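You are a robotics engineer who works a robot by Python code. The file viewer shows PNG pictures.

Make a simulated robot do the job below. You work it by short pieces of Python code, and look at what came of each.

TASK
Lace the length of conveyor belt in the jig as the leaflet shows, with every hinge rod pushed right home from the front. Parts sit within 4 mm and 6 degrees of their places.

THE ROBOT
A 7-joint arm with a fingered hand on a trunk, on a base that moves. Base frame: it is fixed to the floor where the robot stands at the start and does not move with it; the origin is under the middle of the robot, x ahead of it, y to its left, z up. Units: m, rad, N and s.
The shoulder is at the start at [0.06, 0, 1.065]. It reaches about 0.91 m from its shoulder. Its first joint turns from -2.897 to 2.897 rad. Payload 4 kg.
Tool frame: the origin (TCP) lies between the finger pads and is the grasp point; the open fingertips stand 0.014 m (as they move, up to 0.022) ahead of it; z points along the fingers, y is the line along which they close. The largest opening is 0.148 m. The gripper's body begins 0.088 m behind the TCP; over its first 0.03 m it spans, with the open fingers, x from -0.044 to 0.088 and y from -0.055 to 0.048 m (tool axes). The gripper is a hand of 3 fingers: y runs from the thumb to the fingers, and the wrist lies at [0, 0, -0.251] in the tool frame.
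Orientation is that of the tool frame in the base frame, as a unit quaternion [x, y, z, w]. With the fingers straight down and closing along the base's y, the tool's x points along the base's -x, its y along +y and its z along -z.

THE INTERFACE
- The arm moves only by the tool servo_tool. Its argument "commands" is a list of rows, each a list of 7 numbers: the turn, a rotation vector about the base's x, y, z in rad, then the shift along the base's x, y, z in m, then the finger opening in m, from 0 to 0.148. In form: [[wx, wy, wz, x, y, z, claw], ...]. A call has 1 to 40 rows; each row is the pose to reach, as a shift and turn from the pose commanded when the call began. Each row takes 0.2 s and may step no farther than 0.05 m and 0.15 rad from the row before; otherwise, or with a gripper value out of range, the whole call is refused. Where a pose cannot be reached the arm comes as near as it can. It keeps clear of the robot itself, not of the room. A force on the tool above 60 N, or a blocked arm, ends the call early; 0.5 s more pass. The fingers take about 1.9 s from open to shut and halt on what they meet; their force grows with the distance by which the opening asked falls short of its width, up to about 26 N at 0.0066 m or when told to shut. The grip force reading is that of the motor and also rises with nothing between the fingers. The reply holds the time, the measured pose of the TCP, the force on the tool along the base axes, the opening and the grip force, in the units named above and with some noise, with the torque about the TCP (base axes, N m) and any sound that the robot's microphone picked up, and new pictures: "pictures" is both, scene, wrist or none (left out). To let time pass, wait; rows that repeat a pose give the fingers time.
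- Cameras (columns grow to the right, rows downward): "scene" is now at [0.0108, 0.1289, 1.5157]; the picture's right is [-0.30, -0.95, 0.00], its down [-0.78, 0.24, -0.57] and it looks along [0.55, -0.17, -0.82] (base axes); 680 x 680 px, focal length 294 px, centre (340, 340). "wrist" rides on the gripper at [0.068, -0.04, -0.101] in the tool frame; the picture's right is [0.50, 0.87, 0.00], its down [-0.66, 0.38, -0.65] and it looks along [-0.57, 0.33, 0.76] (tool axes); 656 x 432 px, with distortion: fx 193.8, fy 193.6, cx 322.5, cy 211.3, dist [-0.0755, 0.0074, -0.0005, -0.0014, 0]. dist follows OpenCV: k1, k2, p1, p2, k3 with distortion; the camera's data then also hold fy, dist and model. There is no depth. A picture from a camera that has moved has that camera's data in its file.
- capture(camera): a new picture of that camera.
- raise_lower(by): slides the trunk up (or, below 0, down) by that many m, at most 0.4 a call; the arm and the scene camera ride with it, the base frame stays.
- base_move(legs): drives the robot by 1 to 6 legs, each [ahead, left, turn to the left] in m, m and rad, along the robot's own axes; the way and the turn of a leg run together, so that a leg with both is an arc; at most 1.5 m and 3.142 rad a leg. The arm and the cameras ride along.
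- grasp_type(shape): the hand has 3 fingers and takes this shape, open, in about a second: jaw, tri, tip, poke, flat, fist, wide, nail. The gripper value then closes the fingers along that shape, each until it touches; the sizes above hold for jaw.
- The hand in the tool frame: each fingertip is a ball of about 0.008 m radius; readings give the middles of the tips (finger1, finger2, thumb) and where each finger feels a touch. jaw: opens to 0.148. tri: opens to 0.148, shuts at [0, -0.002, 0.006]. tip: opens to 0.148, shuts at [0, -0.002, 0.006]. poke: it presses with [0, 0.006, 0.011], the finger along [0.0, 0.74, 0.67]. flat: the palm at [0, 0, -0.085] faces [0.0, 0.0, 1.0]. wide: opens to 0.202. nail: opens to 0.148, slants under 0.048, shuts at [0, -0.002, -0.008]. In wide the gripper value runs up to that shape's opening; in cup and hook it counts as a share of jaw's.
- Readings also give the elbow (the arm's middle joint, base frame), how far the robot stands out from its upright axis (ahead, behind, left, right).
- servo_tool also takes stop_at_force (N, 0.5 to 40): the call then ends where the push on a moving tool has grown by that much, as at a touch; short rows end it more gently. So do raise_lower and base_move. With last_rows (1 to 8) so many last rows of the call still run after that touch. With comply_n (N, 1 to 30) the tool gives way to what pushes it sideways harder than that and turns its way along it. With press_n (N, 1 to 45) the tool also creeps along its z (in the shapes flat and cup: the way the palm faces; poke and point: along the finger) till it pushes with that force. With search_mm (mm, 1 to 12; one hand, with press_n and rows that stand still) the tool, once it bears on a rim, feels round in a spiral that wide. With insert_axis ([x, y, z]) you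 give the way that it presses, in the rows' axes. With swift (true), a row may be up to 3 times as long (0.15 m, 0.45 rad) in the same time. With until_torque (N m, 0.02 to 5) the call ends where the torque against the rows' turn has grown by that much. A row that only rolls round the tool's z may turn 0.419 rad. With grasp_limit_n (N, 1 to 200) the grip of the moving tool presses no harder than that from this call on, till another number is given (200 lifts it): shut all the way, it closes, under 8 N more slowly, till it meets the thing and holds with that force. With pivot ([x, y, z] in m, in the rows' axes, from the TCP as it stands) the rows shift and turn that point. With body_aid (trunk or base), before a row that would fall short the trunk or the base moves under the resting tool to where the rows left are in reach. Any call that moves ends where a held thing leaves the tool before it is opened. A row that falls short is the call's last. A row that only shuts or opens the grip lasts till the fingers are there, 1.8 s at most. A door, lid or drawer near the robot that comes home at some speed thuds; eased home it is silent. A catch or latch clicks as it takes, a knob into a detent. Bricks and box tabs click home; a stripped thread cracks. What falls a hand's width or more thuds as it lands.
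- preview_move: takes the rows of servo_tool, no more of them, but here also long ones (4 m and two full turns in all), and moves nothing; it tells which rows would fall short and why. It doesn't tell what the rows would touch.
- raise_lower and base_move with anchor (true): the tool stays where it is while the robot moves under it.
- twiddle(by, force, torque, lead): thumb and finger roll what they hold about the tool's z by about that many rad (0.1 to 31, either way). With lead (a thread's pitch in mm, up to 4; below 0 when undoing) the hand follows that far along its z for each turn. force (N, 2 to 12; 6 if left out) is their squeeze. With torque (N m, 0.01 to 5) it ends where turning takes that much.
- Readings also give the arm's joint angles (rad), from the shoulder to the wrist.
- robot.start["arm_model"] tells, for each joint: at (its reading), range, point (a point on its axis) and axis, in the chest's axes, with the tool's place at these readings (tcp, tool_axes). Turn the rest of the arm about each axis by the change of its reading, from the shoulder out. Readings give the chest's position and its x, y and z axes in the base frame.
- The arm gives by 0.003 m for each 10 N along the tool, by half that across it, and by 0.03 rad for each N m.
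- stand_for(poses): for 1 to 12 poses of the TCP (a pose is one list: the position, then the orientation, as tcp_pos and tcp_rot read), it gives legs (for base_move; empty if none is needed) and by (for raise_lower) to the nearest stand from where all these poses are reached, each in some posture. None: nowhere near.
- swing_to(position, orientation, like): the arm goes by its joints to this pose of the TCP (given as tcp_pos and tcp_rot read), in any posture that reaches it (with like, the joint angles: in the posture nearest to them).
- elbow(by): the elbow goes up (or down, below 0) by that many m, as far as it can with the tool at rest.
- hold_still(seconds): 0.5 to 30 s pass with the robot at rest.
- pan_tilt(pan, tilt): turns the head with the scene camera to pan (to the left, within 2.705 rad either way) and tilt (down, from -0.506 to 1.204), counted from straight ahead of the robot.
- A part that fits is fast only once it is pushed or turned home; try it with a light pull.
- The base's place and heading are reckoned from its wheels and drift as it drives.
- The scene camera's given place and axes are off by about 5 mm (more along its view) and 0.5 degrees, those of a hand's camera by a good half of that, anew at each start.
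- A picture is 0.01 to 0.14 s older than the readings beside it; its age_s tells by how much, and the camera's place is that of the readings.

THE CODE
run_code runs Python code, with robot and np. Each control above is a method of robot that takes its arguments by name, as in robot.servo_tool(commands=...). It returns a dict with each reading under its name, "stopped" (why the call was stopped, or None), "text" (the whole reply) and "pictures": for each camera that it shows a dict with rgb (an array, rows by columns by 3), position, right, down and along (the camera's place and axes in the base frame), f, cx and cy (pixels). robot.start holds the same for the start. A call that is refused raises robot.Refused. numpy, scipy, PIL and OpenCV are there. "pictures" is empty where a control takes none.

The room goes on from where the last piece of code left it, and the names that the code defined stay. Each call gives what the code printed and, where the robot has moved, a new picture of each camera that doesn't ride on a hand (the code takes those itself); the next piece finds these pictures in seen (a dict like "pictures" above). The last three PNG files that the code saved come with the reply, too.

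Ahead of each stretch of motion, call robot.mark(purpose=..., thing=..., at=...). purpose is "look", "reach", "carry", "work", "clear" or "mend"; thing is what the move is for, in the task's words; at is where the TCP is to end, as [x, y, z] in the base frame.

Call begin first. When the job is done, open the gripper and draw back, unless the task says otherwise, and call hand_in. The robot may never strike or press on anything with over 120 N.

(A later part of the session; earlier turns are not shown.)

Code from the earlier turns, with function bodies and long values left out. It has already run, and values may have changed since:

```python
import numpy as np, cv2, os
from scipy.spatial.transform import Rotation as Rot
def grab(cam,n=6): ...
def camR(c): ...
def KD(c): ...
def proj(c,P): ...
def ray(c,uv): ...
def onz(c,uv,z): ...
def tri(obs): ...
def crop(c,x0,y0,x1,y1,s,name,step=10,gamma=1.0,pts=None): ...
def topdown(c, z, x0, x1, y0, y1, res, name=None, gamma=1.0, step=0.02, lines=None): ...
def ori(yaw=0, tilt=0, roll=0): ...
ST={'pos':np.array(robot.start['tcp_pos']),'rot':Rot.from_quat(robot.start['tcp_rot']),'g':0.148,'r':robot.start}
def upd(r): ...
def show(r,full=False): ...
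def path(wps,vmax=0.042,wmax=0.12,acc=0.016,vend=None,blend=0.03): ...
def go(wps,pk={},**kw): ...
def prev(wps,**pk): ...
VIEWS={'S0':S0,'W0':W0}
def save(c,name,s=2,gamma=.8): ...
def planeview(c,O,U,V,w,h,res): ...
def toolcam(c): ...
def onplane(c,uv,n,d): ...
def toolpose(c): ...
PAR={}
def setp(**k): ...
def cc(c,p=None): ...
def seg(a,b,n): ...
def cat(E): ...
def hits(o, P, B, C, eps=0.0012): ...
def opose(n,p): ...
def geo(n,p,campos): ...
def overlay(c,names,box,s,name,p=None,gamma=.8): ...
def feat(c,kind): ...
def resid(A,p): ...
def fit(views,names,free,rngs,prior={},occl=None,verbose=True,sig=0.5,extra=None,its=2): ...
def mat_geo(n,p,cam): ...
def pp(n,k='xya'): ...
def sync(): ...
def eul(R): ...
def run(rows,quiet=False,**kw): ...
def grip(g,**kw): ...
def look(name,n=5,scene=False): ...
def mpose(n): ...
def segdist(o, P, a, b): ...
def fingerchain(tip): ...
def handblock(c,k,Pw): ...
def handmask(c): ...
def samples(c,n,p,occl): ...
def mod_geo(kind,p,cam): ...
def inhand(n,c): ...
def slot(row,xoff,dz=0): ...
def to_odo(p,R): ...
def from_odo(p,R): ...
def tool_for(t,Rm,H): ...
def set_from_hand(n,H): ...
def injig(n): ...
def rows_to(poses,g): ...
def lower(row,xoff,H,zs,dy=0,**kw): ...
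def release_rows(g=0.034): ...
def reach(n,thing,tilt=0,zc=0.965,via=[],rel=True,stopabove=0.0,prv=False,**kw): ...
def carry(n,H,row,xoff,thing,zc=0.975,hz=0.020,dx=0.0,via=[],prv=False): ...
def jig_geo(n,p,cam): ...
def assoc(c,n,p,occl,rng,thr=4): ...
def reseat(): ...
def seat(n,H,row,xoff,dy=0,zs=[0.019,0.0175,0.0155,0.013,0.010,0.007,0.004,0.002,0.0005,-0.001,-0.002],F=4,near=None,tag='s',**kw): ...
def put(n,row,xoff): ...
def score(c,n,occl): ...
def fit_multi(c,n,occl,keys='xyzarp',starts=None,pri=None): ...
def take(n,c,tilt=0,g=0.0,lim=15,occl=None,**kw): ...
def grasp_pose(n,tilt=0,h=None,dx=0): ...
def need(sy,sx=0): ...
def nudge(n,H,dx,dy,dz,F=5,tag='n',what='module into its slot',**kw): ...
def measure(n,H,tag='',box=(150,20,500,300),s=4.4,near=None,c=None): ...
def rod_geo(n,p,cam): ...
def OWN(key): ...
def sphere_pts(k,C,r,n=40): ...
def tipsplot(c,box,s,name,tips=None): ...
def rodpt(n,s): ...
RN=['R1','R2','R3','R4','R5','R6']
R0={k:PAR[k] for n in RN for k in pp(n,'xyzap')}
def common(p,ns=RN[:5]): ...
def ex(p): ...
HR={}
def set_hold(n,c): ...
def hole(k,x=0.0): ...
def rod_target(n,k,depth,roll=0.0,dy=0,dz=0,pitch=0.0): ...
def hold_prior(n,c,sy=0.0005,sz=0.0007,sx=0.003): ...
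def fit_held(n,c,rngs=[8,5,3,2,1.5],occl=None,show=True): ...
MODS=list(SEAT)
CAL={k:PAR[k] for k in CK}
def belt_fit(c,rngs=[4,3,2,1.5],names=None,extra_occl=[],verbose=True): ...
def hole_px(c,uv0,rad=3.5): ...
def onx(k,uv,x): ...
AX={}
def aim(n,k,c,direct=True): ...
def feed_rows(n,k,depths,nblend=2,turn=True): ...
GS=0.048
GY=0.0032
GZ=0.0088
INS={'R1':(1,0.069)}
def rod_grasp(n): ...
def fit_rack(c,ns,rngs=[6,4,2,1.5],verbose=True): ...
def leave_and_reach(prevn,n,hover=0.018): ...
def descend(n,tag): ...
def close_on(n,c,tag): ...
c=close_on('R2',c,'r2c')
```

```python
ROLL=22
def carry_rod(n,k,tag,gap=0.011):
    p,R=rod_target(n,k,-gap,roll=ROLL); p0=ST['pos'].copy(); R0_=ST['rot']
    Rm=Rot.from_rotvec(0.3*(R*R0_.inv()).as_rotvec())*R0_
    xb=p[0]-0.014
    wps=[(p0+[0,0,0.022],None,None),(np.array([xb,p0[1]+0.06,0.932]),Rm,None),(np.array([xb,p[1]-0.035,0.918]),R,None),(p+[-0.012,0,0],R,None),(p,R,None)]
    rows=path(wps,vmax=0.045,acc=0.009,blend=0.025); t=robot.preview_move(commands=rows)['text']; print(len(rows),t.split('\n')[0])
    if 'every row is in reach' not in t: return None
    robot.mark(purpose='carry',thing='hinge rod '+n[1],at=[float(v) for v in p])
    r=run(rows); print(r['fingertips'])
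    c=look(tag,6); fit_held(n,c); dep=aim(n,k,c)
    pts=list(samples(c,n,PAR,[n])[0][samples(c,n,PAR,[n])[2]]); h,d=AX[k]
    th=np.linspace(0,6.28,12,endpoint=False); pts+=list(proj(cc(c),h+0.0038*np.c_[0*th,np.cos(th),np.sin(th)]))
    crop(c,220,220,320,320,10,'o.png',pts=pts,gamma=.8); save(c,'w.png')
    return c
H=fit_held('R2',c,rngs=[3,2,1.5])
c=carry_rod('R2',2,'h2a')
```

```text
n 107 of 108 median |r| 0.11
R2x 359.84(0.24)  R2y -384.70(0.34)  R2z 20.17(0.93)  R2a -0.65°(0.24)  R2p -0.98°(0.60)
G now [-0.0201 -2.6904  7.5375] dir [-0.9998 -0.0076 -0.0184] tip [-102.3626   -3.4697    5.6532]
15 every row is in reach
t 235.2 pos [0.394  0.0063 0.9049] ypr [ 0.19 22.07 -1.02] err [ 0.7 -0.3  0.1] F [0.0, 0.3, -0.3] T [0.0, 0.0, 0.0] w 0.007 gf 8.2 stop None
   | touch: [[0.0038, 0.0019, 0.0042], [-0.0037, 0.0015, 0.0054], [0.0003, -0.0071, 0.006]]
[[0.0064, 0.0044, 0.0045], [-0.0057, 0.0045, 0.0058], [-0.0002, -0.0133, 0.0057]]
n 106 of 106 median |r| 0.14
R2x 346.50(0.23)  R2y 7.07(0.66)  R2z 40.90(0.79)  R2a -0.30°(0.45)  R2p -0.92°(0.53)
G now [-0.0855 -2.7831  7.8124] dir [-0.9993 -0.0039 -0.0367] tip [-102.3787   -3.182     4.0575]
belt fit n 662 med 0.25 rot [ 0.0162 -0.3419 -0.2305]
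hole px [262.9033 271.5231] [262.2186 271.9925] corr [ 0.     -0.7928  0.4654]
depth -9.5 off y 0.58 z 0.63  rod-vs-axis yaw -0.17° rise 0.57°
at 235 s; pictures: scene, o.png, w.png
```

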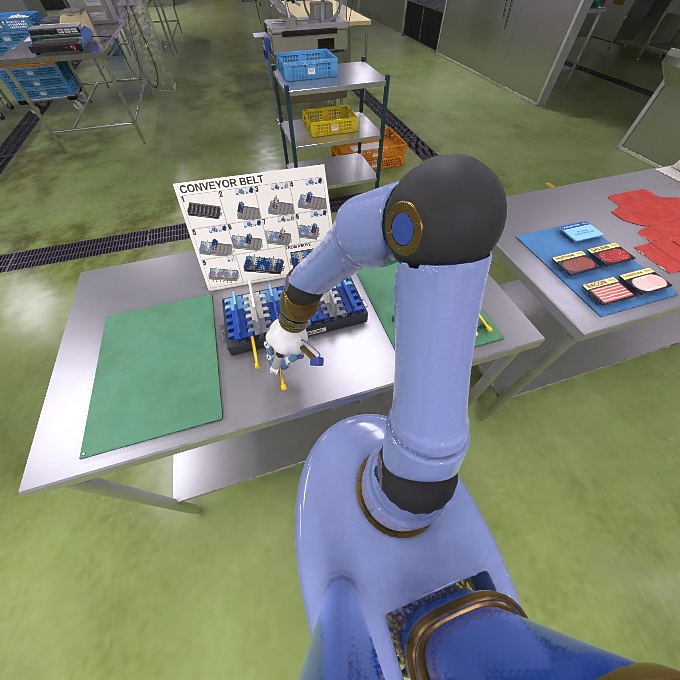

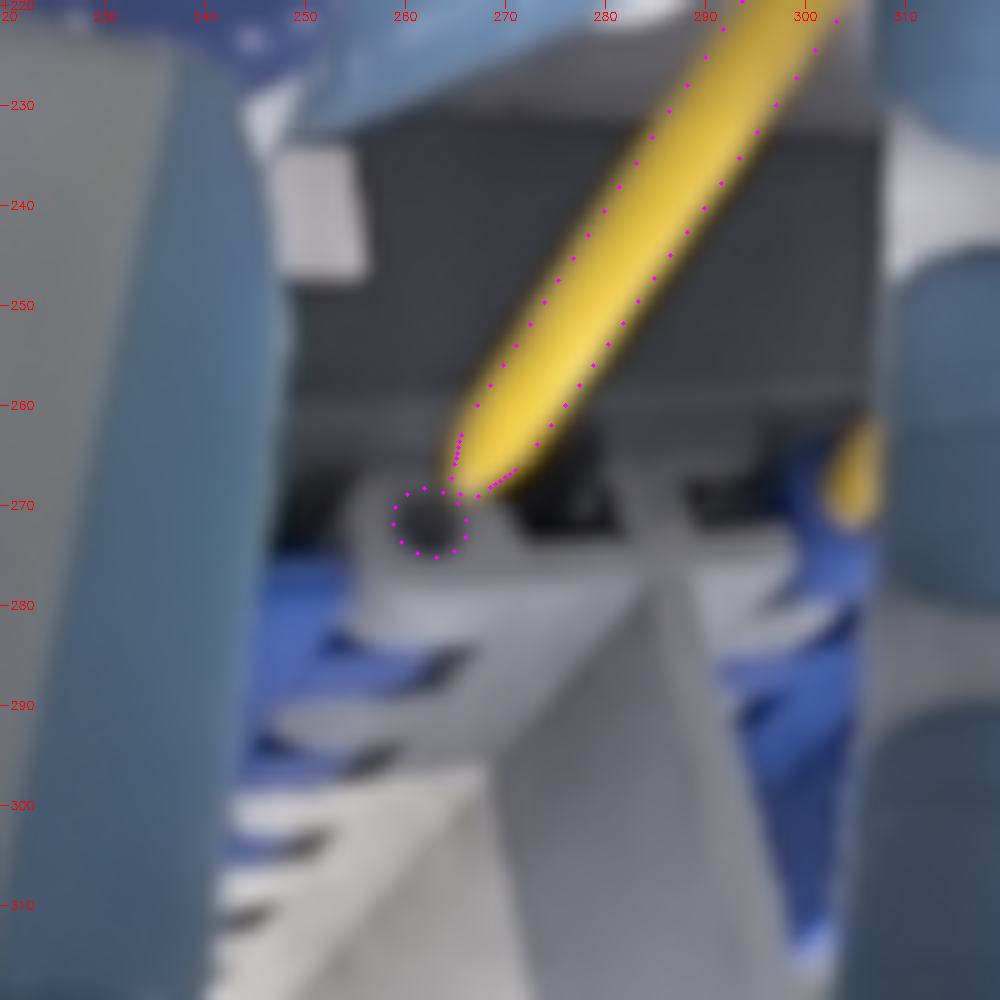

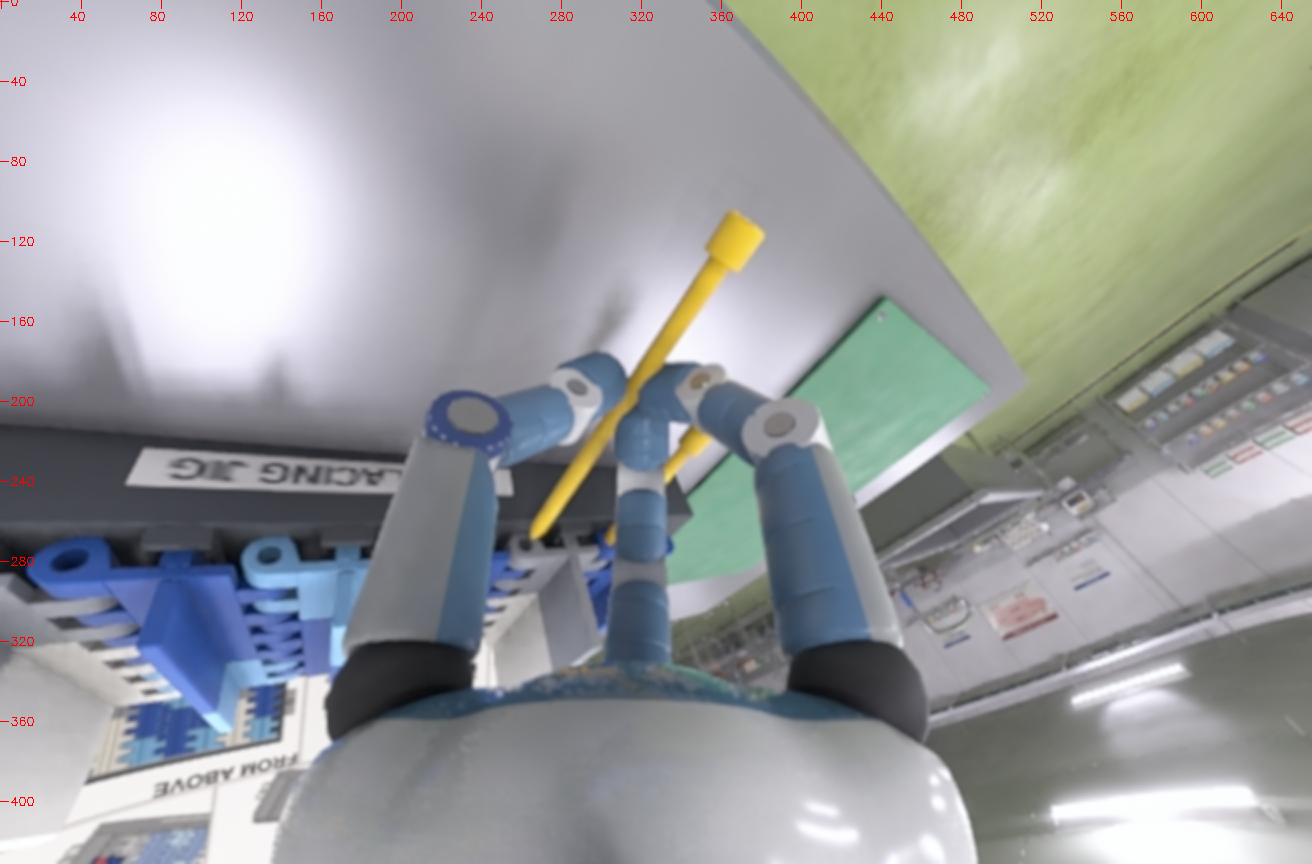

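```python
def feed_rows(n,k,depths,nblend=2,turn=True):
    h,d=AX[k]; H=HR[n]['H']; p0,R0=from_odo(ST['pos'],ST['rot']); d0=R0.apply(H[1].apply([1,0,0]))
    v=np.cross(d0,d) if turn else np.zeros(3); dn=np.array([1,-0.001,0.0])
    tipl=H[0]+H[1].apply([PAR['ql'],0,0]); tip0=p0+R0.apply(tipl); off=tip0-h-((tip0-h)@dn)*dn
    poses=[]
    for i,s in enumerate(depths):
        a=min(1,(i+1)/nblend); Rt=Rot.from_rotvec(v*a)*R0
        poses.append(to_odo(h+s*dn+(1-a)*off-Rt.apply(tipl),Rt))
    return rows_to(poses,0.0)
def thread(n,k,tag,depth=0.060,start=None):
    h,d=AX[k]; dep=(rodpt(n,PAR['ql'])-h)@d
    ds=[dep+0.002,dep+0.0045] if dep<-0.005 else [dep+0.003]
    while ds[-1]<0.004: ds.append(ds[-1]+0.0035)
    m=int(np.ceil((depth-ds[-1])/0.005)); ds+=list(np.linspace(ds[-1],depth,m+1)[1:])
    rows=feed_rows(n,k,ds)
    robot.mark(purpose='work',thing='hinge rod '+n[1],at=[float(v) for v in ST['pos']+np.array(rows[-1][3:6])])
    r=run(rows,stop_at_force=3.5); print(r['fingertips'])
    c=look(tag,6); set_from_hand(n,HR[n]['H']); dep=aim(n,k,c,direct=False); INS[n]=(k,dep)
    setp(**c['belt']); overlay(c,MODS,(200,90,400,330),5,'o.png'); setp(**CAL)
    return r
r=thread('R2',2,'h2b')
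```

```text
t 238.9 pos [0.4619 0.0046 0.9055] ypr [ 0.68 22.29 -1.47] err [-1.  -0.9  0.2] F [0.5, 0.1, -0.7] T [-0.01, 0.01, 0.03] w 0.007 gf 8.1 stop None
   | touch: [[0.0033, 0.0023, 0.0054], [-0.0039, 0.0026, 0.005], [-0.0002, -0.0066, 0.0055]]
[[0.0064, 0.0044, 0.0045], [-0.0057, 0.0045, 0.0058], [-0.0002, -0.0133, 0.0057]]
belt fit n 735 med 0.32 rot [-0.0129 -0.4347 -0.2354]
depth 58.7 off y -0.43 z 0.45  rod-vs-axis yaw 0.49° rise 0.07°
at 239 s; pictures: scene, o.png
```

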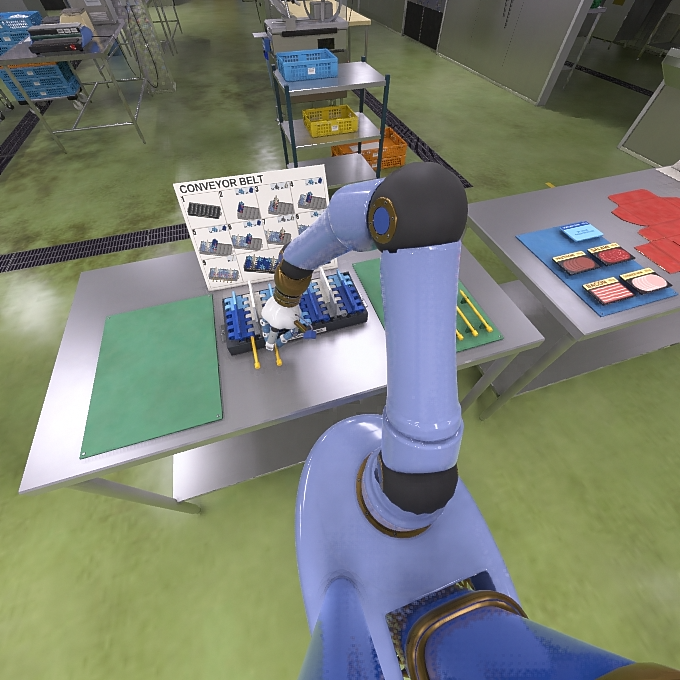

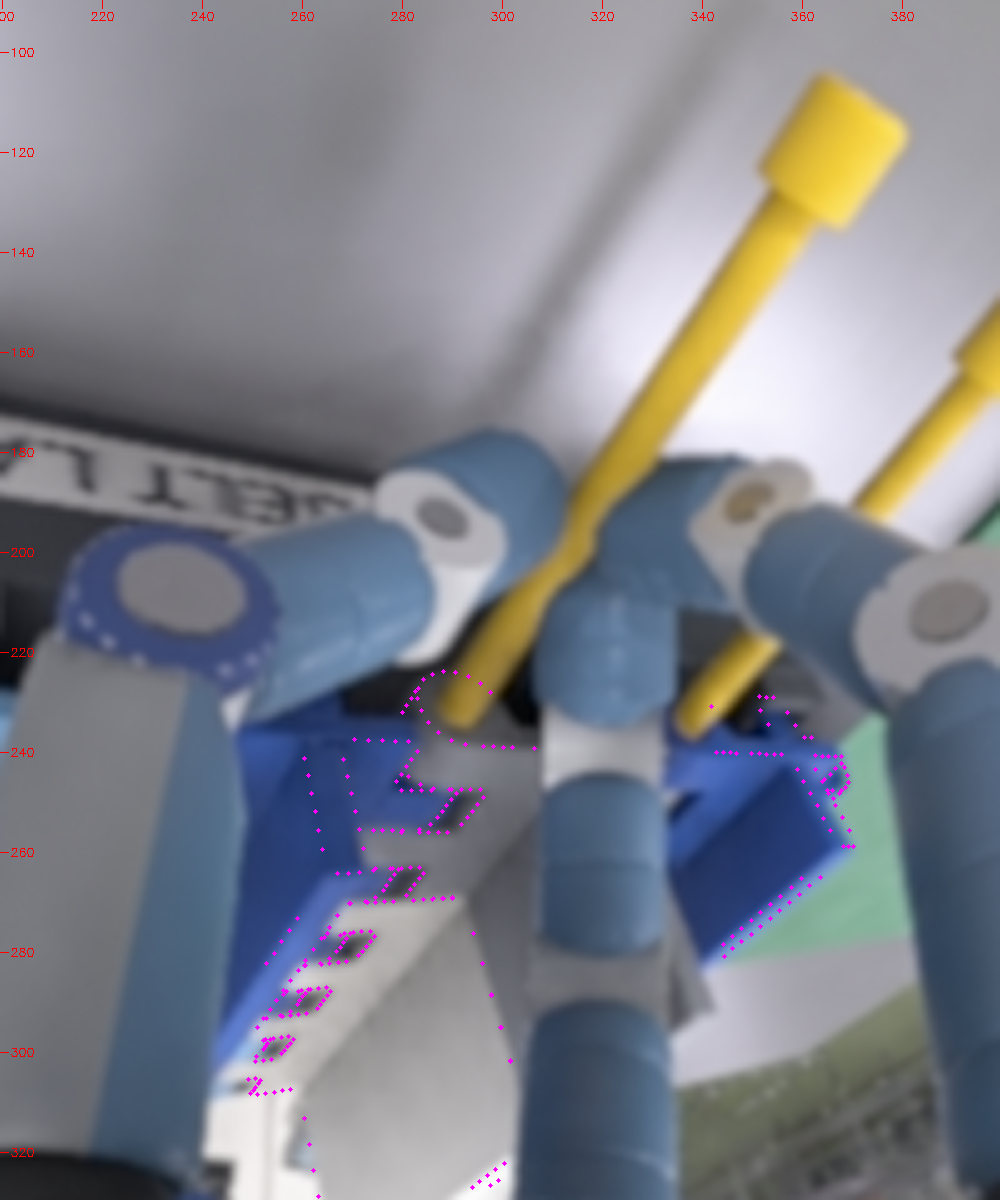

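```python
def leave_and_reach(prevn,n,hover=0.016):
    p0=ST['pos'].copy(); R0_=ST['rot']; up=-R0_.apply([0,0,1]); p,R=rod_grasp(n)
    robot.mark(purpose='clear',thing='hinge rod '+prevn[1],at=[float(v) for v in p0+0.02*up])
    r=run([[0,0,0,0,0,0,0.022]])
    robot.mark(purpose='reach',thing='hinge rod '+n[1],at=[float(v) for v in p])
    Rm=Rot.from_rotvec(0.2*(R*R0_.inv()).as_rotvec())*R0_
    wps=[(p0+0.02*up+[-0.008,0,0],None,0.024),(np.array([0.428,p0[1]-0.04,0.95]),Rm,0.031),(p+[0.003,0.035,0.055],R,0.031),(p+[0,0,hover+0.015],R,0.031),(p+[0,0,hover],R,0.031)]
    return go(wps,pk=dict(vmax=0.045,acc=0.012))
r=leave_and_reach('R2','R3')
c=look('r3a',5,scene=True); fit_rack(c,RN[2:]); overlay(c,RN[2:],(0,0,400,280),3,'o.png')
```

```text
t 240.1 pos [0.4618 0.0045 0.9054] ypr [ 0.66 22.3  -1.43] err [-1.1 -0.9  0.1] F [-0.1, -0.3, 0.4] T [-0.04, 0.02, -0.02] w 0.0205 gf 0.0 stop None
   | mean force: [-0.12, 0.31, -0.12]
t 243.6 pos [ 0.4074 -0.4276  0.9003] ypr [-0.47  0.06  0.02] err [ 0.1 -0.8  0.1] F [0.2, 0.2, -0.1] T [-0.02, 0.02, 0.0] w 0.0308 gf 0.0 stop None
n 356 of 362 median |r| 0.10
R3x 359.95(0.23)  R3y -429.69(0.16)  R3z 19.00(0.42)  R3a -0.03°(0.15)  R4x 359.80(0.23)  R4y -475.11(0.17)  R4z 18.58(0.64)  R4a -0.20°(0.30)  R5x 359.98(0.25)  R5y -520.49(0.25)  R5z 18.91(0.54)  R5a -0.24°(0.18)  R6x 360.10(0.51)  R6y -565.59(0.32)  R6z 19.16(0.40)  R6a -0.27°(0.16)
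grasp point in tool [ 1.0567 -2.3654 26.2586] dir [-1.      0.0056  0.0003]
at 244 s; pictures: scene, o.png
```

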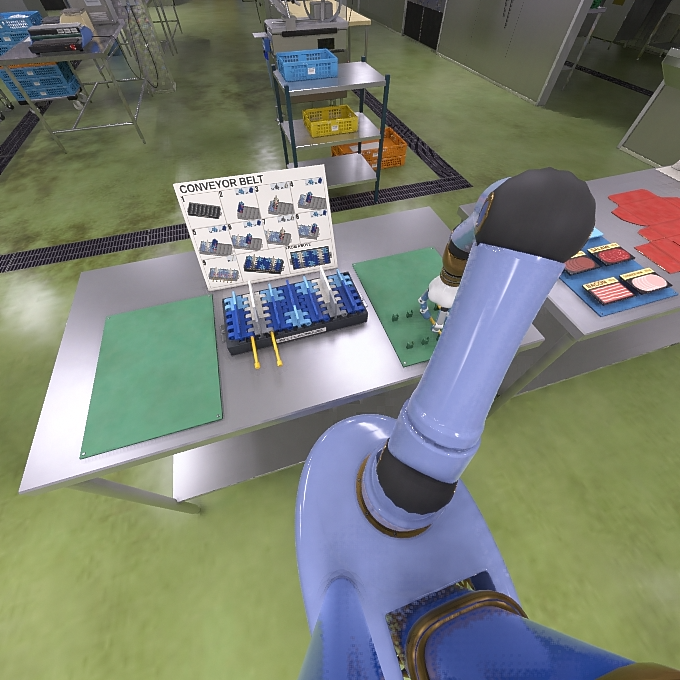

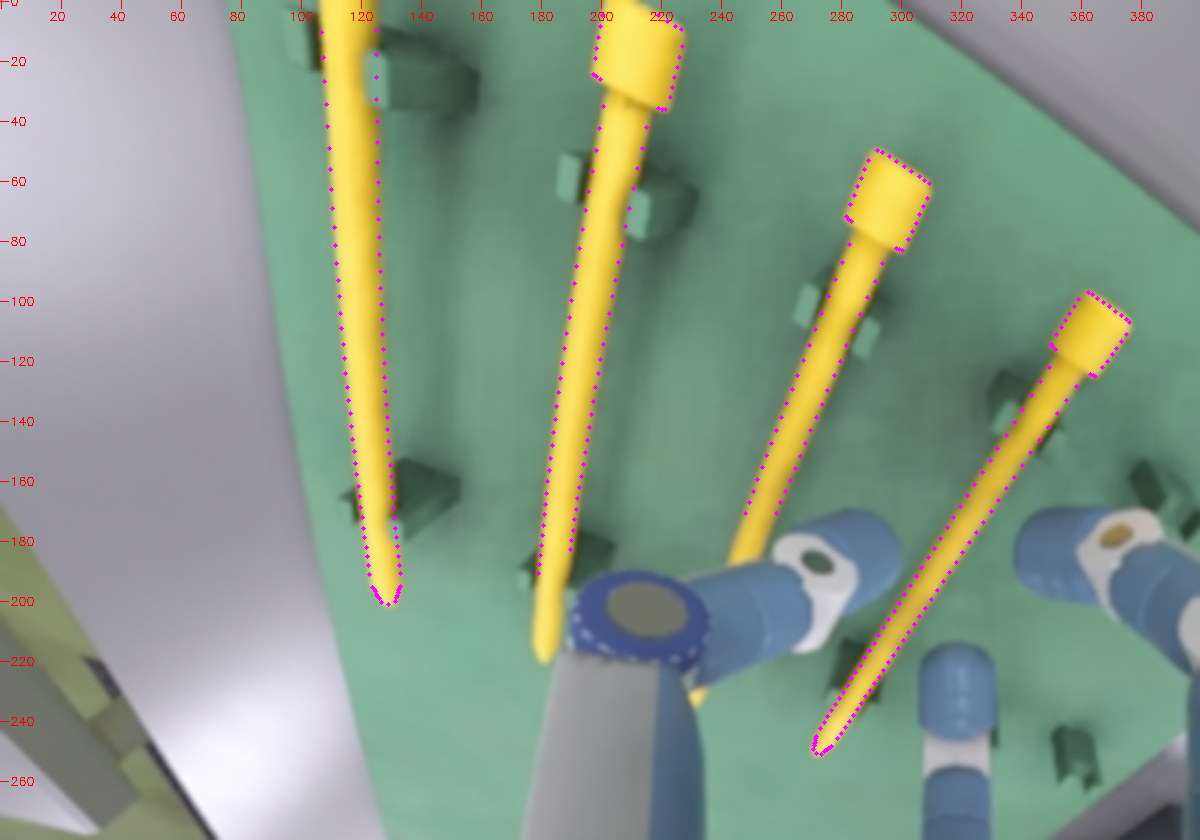

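```python
keep=dict(PAR)
for n in RN: R0[n+'z']=0.0205
def test(tag,ns,x0=None):
    c=VIEWS[tag]
    for n in ns: setp(**{n+'x':0.360,n+'y':R0[n+'y']-0.001,n+'z':0.0205,n+'a':0.0,n+'p':0.0})
    if x0: PAR[ns[0]+'x']=x0
    def ex(p,vis=ns[:4]):
        r=[(p[n+'z']-p[vis[0]+'z'])/0.0002 for n in vis[1:]]+[(p[vis[i]+'y']-p[vis[i+1]+'y']-SP)/0.0002 for i in range(1 if x0 else 0,len(vis)-1)]
        return np.array(r)
    fit([c],ns[:4],sum([pp(n,'xyza') for n in ns[:4]],[]),[6,4,2,1.5],extra=ex,verbose=False)
    H=inhand(ns[0],c); d=H[1].apply([1,0,0]); G=H[0]-H[0][0]/d[0]*d
    print(tag,'tcp z %.1f'%(toolpose(c)[0][2]*1e3),'z',[round(PAR[n+'z']*1e3,2) for n in ns[:4]],'y',[round(PAR[n+'y']*1e3,2) for n in ns[:4]],'G',G*1e3)
SP=0.0452
test('r1a',RN);test('r1b',RN);test('r1e',RN,0.364);test('r2a',RN[1:]);test('r2b',RN[1:]);test('r2c',RN[1:]);test('r3a',RN[2:])
PAR.update({k:keep[k] for k in keep if k[:2] in('R1','R2')})
```

```text
r1a tcp z 903.9 z [np.float64(20.81), np.float64(20.81), np.float64(20.82), np.float64(20.8)] y [np.float64(-340.96), np.float64(-386.15), np.float64(-431.35), np.float64(-476.54)] G [ 0.     -2.8765 28.0724]
r1b tcp z 881.8 z [np.float64(20.68), np.float64(20.68), np.float64(20.69), np.float64(20.65)] y [np.float64(-340.85), np.float64(-386.06), np.float64(-431.24), np.float64(-476.41)] G [ 0.     -2.4056  6.149 ]
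r1e tcp z 885.0 z [np.float64(20.54), np.float64(20.54), np.float64(20.56), np.float64(20.51)] y [np.float64(-340.19), np.float64(-385.79), np.float64(-430.99), np.float64(-476.15)] G [ 0.     -2.4276  9.5008]
r2a tcp z 901.6 z [np.float64(20.13), np.float64(20.13), np.float64(20.13), np.float64(20.12)] y [np.float64(-386.65), np.float64(-431.83), np.float64(-477.01), np.float64(-522.19)] G [ 0.     -2.8905 26.4738]
r2b tcp z 885.1 z [np.float64(19.92), np.float64(19.93), np.float64(19.94), np.float64(19.88)] y [np.float64(-384.35), np.float64(-429.57), np.float64(-474.74), np.float64(-519.89)] G [ 0.     -2.6852 10.2049]
r2c tcp z 883.5 z [np.float64(20.48), np.float64(20.5), np.float64(20.49), np.float64(20.39)] y [np.float64(-384.99), np.float64(-430.35), np.float64(-475.5), np.float64(-520.6)] G [ 0.     -2.6168  8.051 ]
r3a tcp z 900.3 z [np.float64(19.44), np.float64(19.45), np.float64(19.46), np.float64(19.41)] y [np.float64(-429.84), np.float64(-475.05), np.float64(-520.23), np.float64(-565.4)] G [ 0.     -2.4971 25.8192]
at 244 s; pictures: none, as the robot has not moved
```

```python
GZ=0.0091; GY=0.0029
def fit_rack(c,ns,rngs=[6,4,2,1.5],verbose=True,held=False):
    vis=ns[:4]
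    for n in vis: PAR[n+'p']=0.0
    def ex(p):
        r=[(p[n+'z']-p[vis[0]+'z'])/(0.0007 if held else 0.0002) for n in vis[1:]]+[(p[vis[i]+'y']-p[vis[i+1]+'y']-SP)/(0.0007 if held and i==0 else 0.0002) for i in range(len(vis)-1)]
        if len(vis)<3: r.append((p[vis[0]+'z']-ZR)/0.0007)
        return np.array(r)
    fit([c],vis,sum([pp(n,'xyza') for n in vis],[]),rngs,extra=ex,verbose=verbose)
    n=ns[0]; H=inhand(n,c); print('z %.2f'%(PAR[n+'z']*1e3),'grasp point in tool',(H[0]+H[1].apply([GS,0,0]))*1e3,'dir',H[1].apply([1,0,0]))
ZR=0.0195
def close_on(n,c,tag):
    H=inhand(n,c); G=H[0]+H[1].apply([GS,0,0]); d=ST['rot'].apply([0,G[1]+GY,G[2]-GZ])*0.8
    rows=[[0,0,0,*d,0.018],[0,0,0,*d,0.0]]
    r=run(rows,grasp_limit_n=6); print(r['fingertips'])
    r=grip(0.0,grasp_limit_n=8); print(r['fingertips'])
    c=look(tag,5); fit_rack(c,RN[RN.index(n):],rngs=[4,2,1.5],verbose=False,held=True); set_hold(n,c); fit_held(n,c,rngs=[3,2,1.5]); return c
fit_rack(VIEWS['r3a'],RN[2:],verbose=False)
c=descend('R3','r3b')
H=inhand('R3',c); G=H[0]+H[1].apply([GS,0,0])
if not ST['r']['stopped'] and abs(G[2]-GZ)<0.002 and abs(G[1]+GY)<0.002:
    c=close_on('R3',c,'r3c')
overlay(c,RN[2:5],(220,80,420,300),5,'o.png')
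```

```text
z 19.44 grasp point in tool [ 1.2301 -2.5044 25.8188] dir [-1.      0.0059  0.0003]
t 244.9 pos [ 0.4056 -0.4277  0.8836] ypr [-0.46  0.01  0.09] err [-0.5 -1.4  0.2] F [-0.4, -0.6, -0.2] T [-0.01, -0.03, 0.03] w 0.0252 gf 0.0 stop None
z 19.81 grasp point in tool [-0.0922 -2.5869  8.8081] dir [-1.      0.0065  0.0016]
t 246.9 pos [ 0.4056 -0.4267  0.8835] ypr [-0.41 -0.03  0.09] err [-0.4 -0.5 -0.2] F [0.2, 0.8, 0.6] T [0.02, 0.04, 0.02] w 0.0108 gf 0.1 stop None
   | touch: [[0.0089, -0.0013, 0.0059], [-0.0088, -0.0014, 0.0081], -]
[[0.0094, 0.0062, 0.0054], [-0.008, 0.0059, 0.0068], [0.0001, -0.0173, 0.0058]]
t 247.8 pos [ 0.4054 -0.4268  0.8834] ypr [-0.43 -0.04  0.08] err [-0.6 -0.7 -0.3] F [0.2, 2.4, -0.9] T [-0.03, 0.03, 0.03] w 0.0102 gf 7.8 stop None
   | mean force: [0.4, 2.02, 0.5]
   | touch: [-, [-0.0028, 0.0009, 0.0048], [-0.0005, -0.009, 0.005]]
[[0.0052, 0.0033, 0.0049], [-0.0071, 0.0039, 0.0049], [-0.0002, -0.014, 0.0057]]
z 20.44 grasp point in tool [-0.5914 -3.8751  7.9374] dir [-1.      0.0068  0.0014]
held at s 47.4 G [ 0.     -3.8791  7.9366] dir [-1.      0.0068  0.0014]
n 106 of 106 median |r| 0.19
R3x 359.66(0.26)  R3y -430.47(0.34)  R3z 20.04(0.94)  R3a -0.10°(0.24)  R3p -0.65°(0.61)
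G now [ 0.0134 -3.9452  7.7944] dir [-0.9999  0.0036 -0.01  ] tip [-103.1544   -3.5754    6.7613]
at 248 s; pictures: scene, o.png
```

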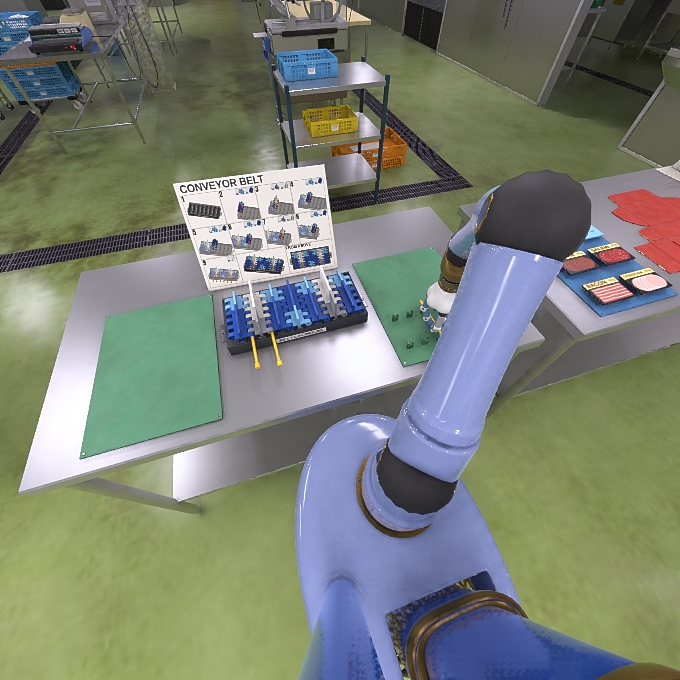

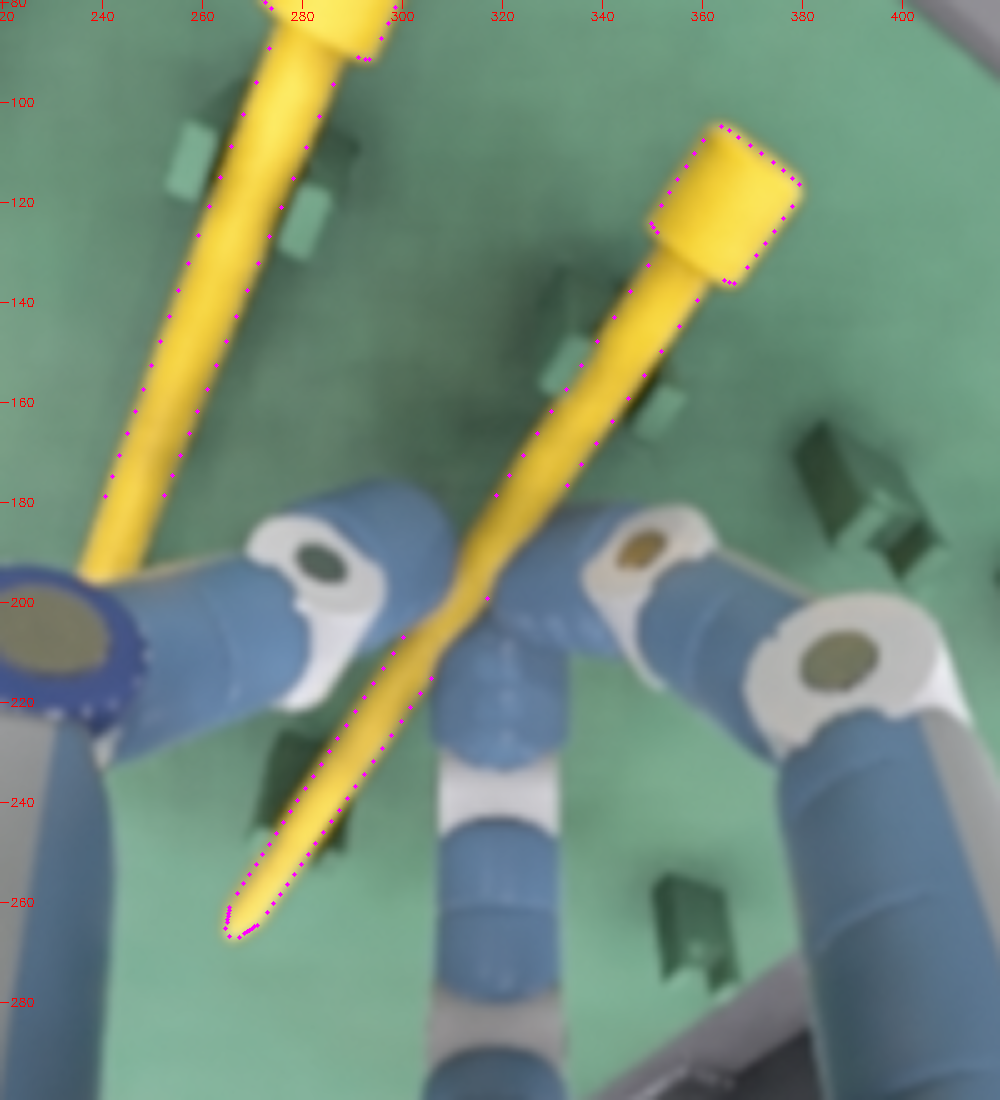

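```python
HR['R3']['G']=np.array([0,-0.0035,0.0080])
c=carry_rod('R3',3,'h3a')
```

```text
15 every row is in reach
t 251.2 pos [ 0.3917 -0.0454  0.9051] ypr [ 0.   21.73 -0.91] err [-0.6 -1.  -0.7] F [0.2, 0.2, -0.7] T [-0.01, 0.0, 0.01] w 0.0102 gf 8.0 stop None
   | touch: [-, -, [-0.0003, -0.0085, 0.0046]]
[[0.0052, 0.0033, 0.0049], [-0.0058, 0.0036, 0.0052], [-0.0001, -0.0143, 0.005]]
n 106 of 106 median |r| 0.18
R3x 345.42(0.25)  R3y -45.06(0.65)  R3z 40.68(0.79)  R3a -1.09°(0.44)  R3p -0.19°(0.52)
G now [-0.4143 -4.0539  8.3732] dir [-0.9995 -0.0184 -0.0267] tip [-103.5336   -5.9508    5.616 ]
belt fit n 740 med 0.40 rot [ 0.0029 -0.3199 -0.1366]
hole px [263.0494 272.0379] [263.3648 272.0426] corr [0.     0.33   0.0266]
depth -11.1 off y -3.10 z -0.89  rod-vs-axis yaw -1.05° rise -0.13°
at 251 s; pictures: scene, o.png, w.png
```

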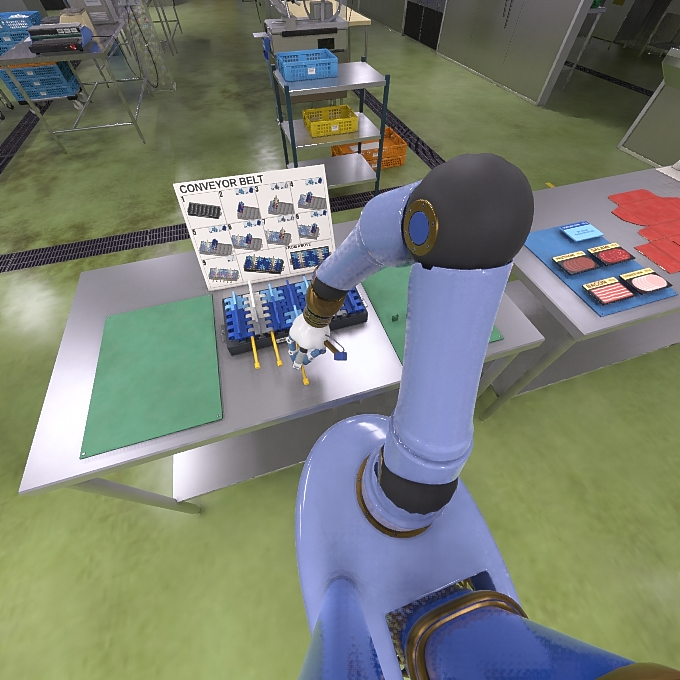

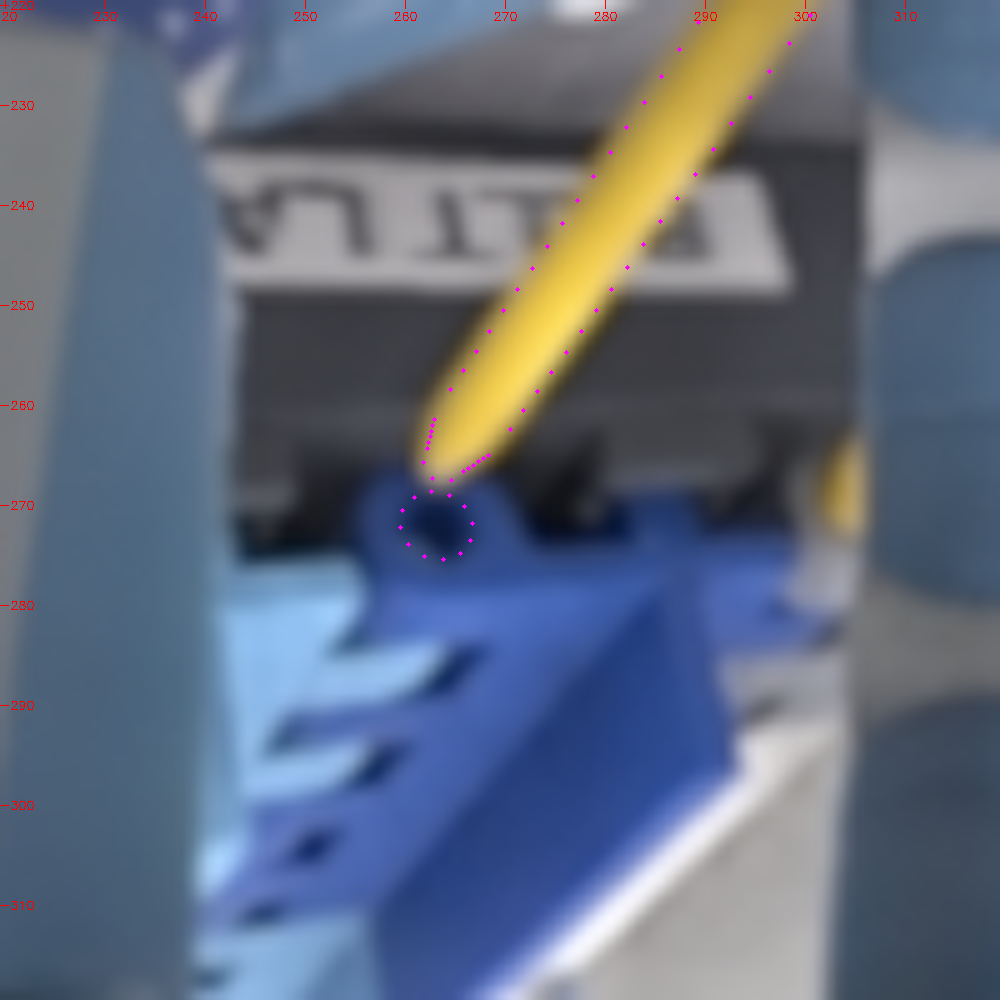

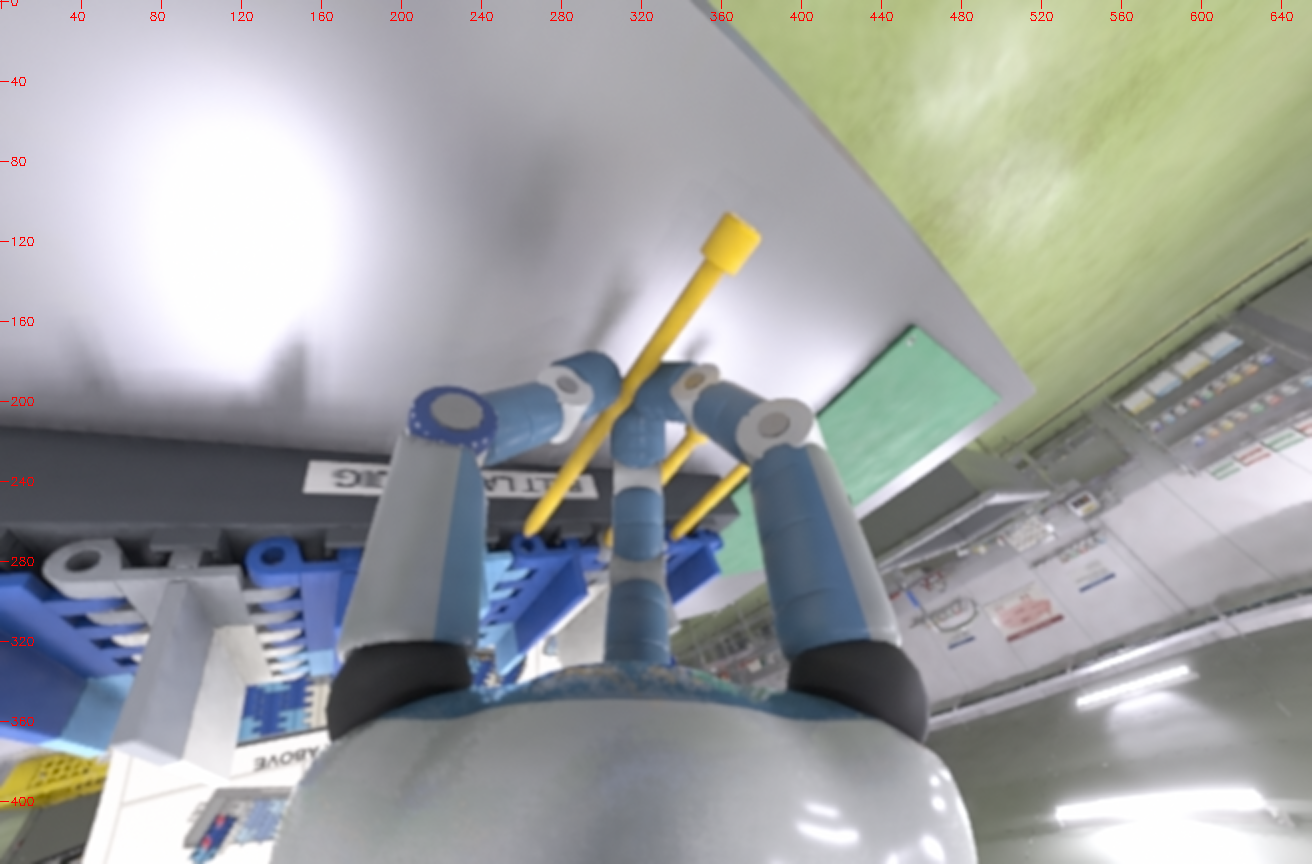

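```python
def close_in(n,k,tag,to=-0.0045):
    h,d=AX[k]; dep=(rodpt(n,PAR['ql'])-h)@d
    rows=feed_rows(n,k,list(np.linspace(dep,to,4)[1:]))
    robot.mark(purpose='carry',thing='hinge rod '+n[1],at=[float(v) for v in ST['pos']+np.array(rows[-1][3:6])])
    r=run(rows,stop_at_force=3)
    c=look(tag,6); fit_held(n,c,rngs=[3,2,1.5]); dep=aim(n,k,c,direct=False)
    uv,_,vis=samples(c,n,PAR,[n]); pts=list(uv[vis]); h,d=AX[k]
    th=np.linspace(0,6.28,12,endpoint=False); pts+=list(proj(cc(c),h+0.0038*np.c_[0*th,np.cos(th),np.sin(th)]))
    crop(c,220,220,320,320,10,'o.png',pts=pts,gamma=.8); return c
c=close_in('R3',3,'h3b')
```

```text
t 252.1 pos [ 0.3984 -0.0441  0.9072] ypr [ 0.85 21.78 -0.92] err [-0.4 -0.8  0.7] F [0.6, 0.3, 0.4] T [-0.02, 0.01, 0.01] w 0.0102 gf 7.4 stop None
   | touch: [-, -, [0.0, -0.0093, 0.0052]]
n 106 of 106 median |r| 0.19
R3x 352.17(0.25)  R3y -44.26(0.64)  R3z 42.59(0.78)  R3a -0.40°(0.42)  R3p -0.37°(0.49)
G now [-0.4209 -4.0685  8.3648] dir [-0.9993 -0.0199 -0.0309] tip [-103.5247   -6.1201    5.173 ]
belt fit n 769 med 0.34 rot [ 0.023  -0.2535 -0.066 ]
depth -4.0 off y -0.75 z 0.75  rod-vs-axis yaw -0.44° rise 0.11°
at 252 s; pictures: scene, o.png
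```

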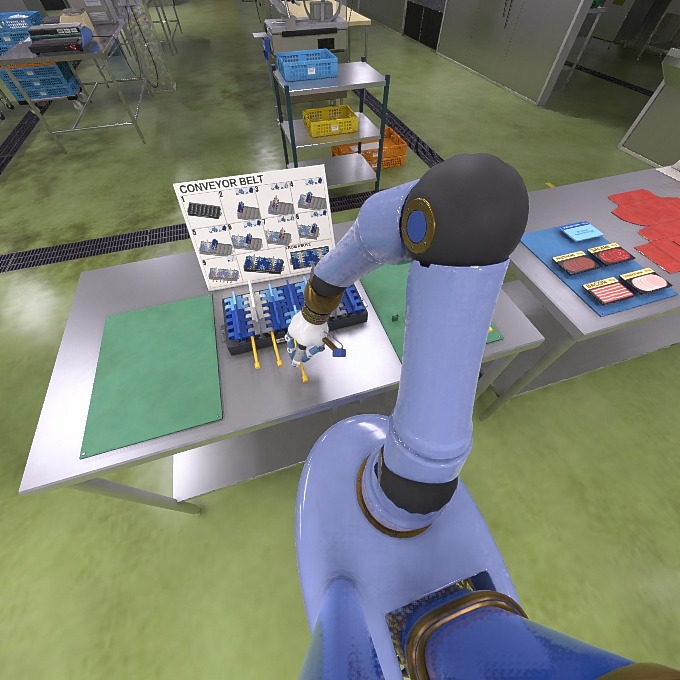

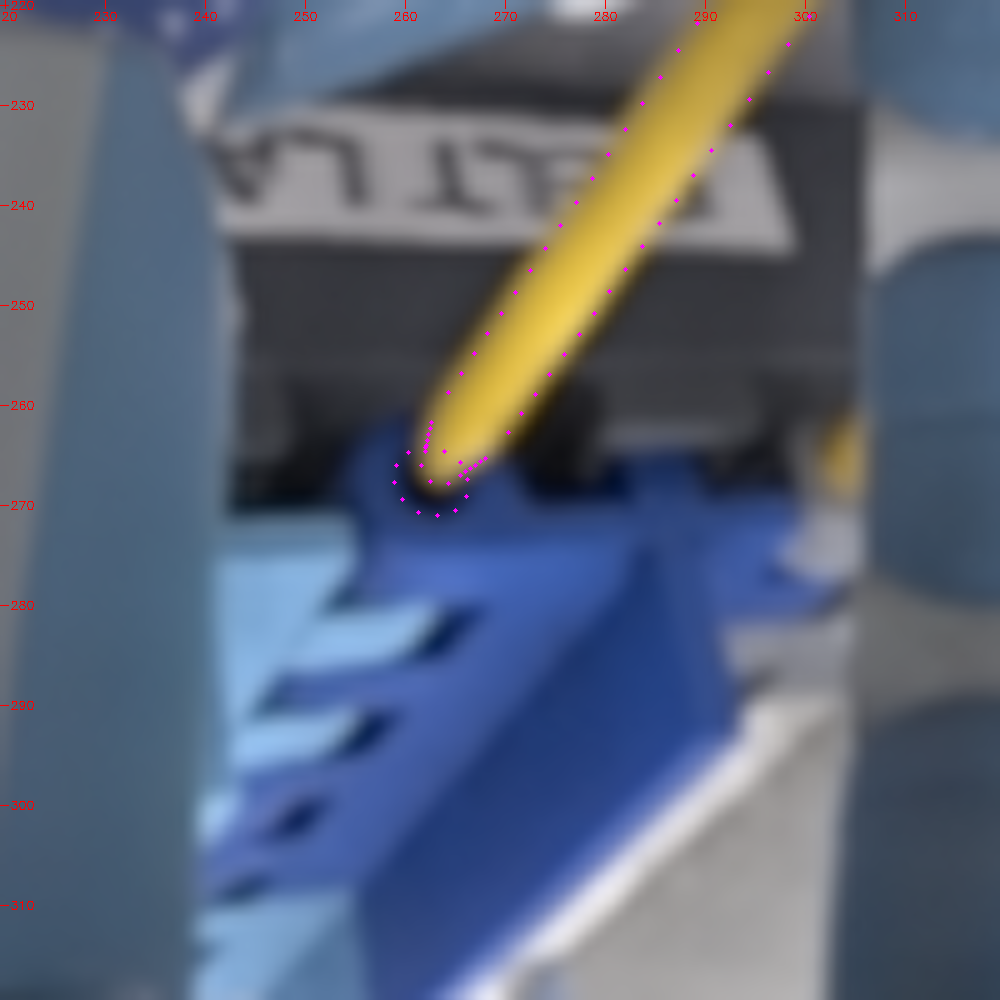

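```python
r=thread('R3',3,'h3c')
```

```text
t 255.6 pos [ 0.4617 -0.0451  0.9062] ypr [ 1.33 21.72 -0.98] err [-1.1 -1.6  0.3] F [0.0, 0.8, -0.6] T [0.01, 0.03, 0.02] w 0.0102 gf 8.3 stop None
   | touch: [-, -, [-0.0003, -0.0084, 0.0057]]
[[0.0052, 0.0033, 0.0049], [-0.0054, 0.0039, 0.0056], [-0.0001, -0.0143, 0.005]]
belt fit n 712 med 0.42 rot [ 0.0601 -0.193  -0.0908]
depth 59.5 off y -0.58 z -0.32  rod-vs-axis yaw 0.09° rise 0.13°
at 256 s; pictures: scene, o.png
```

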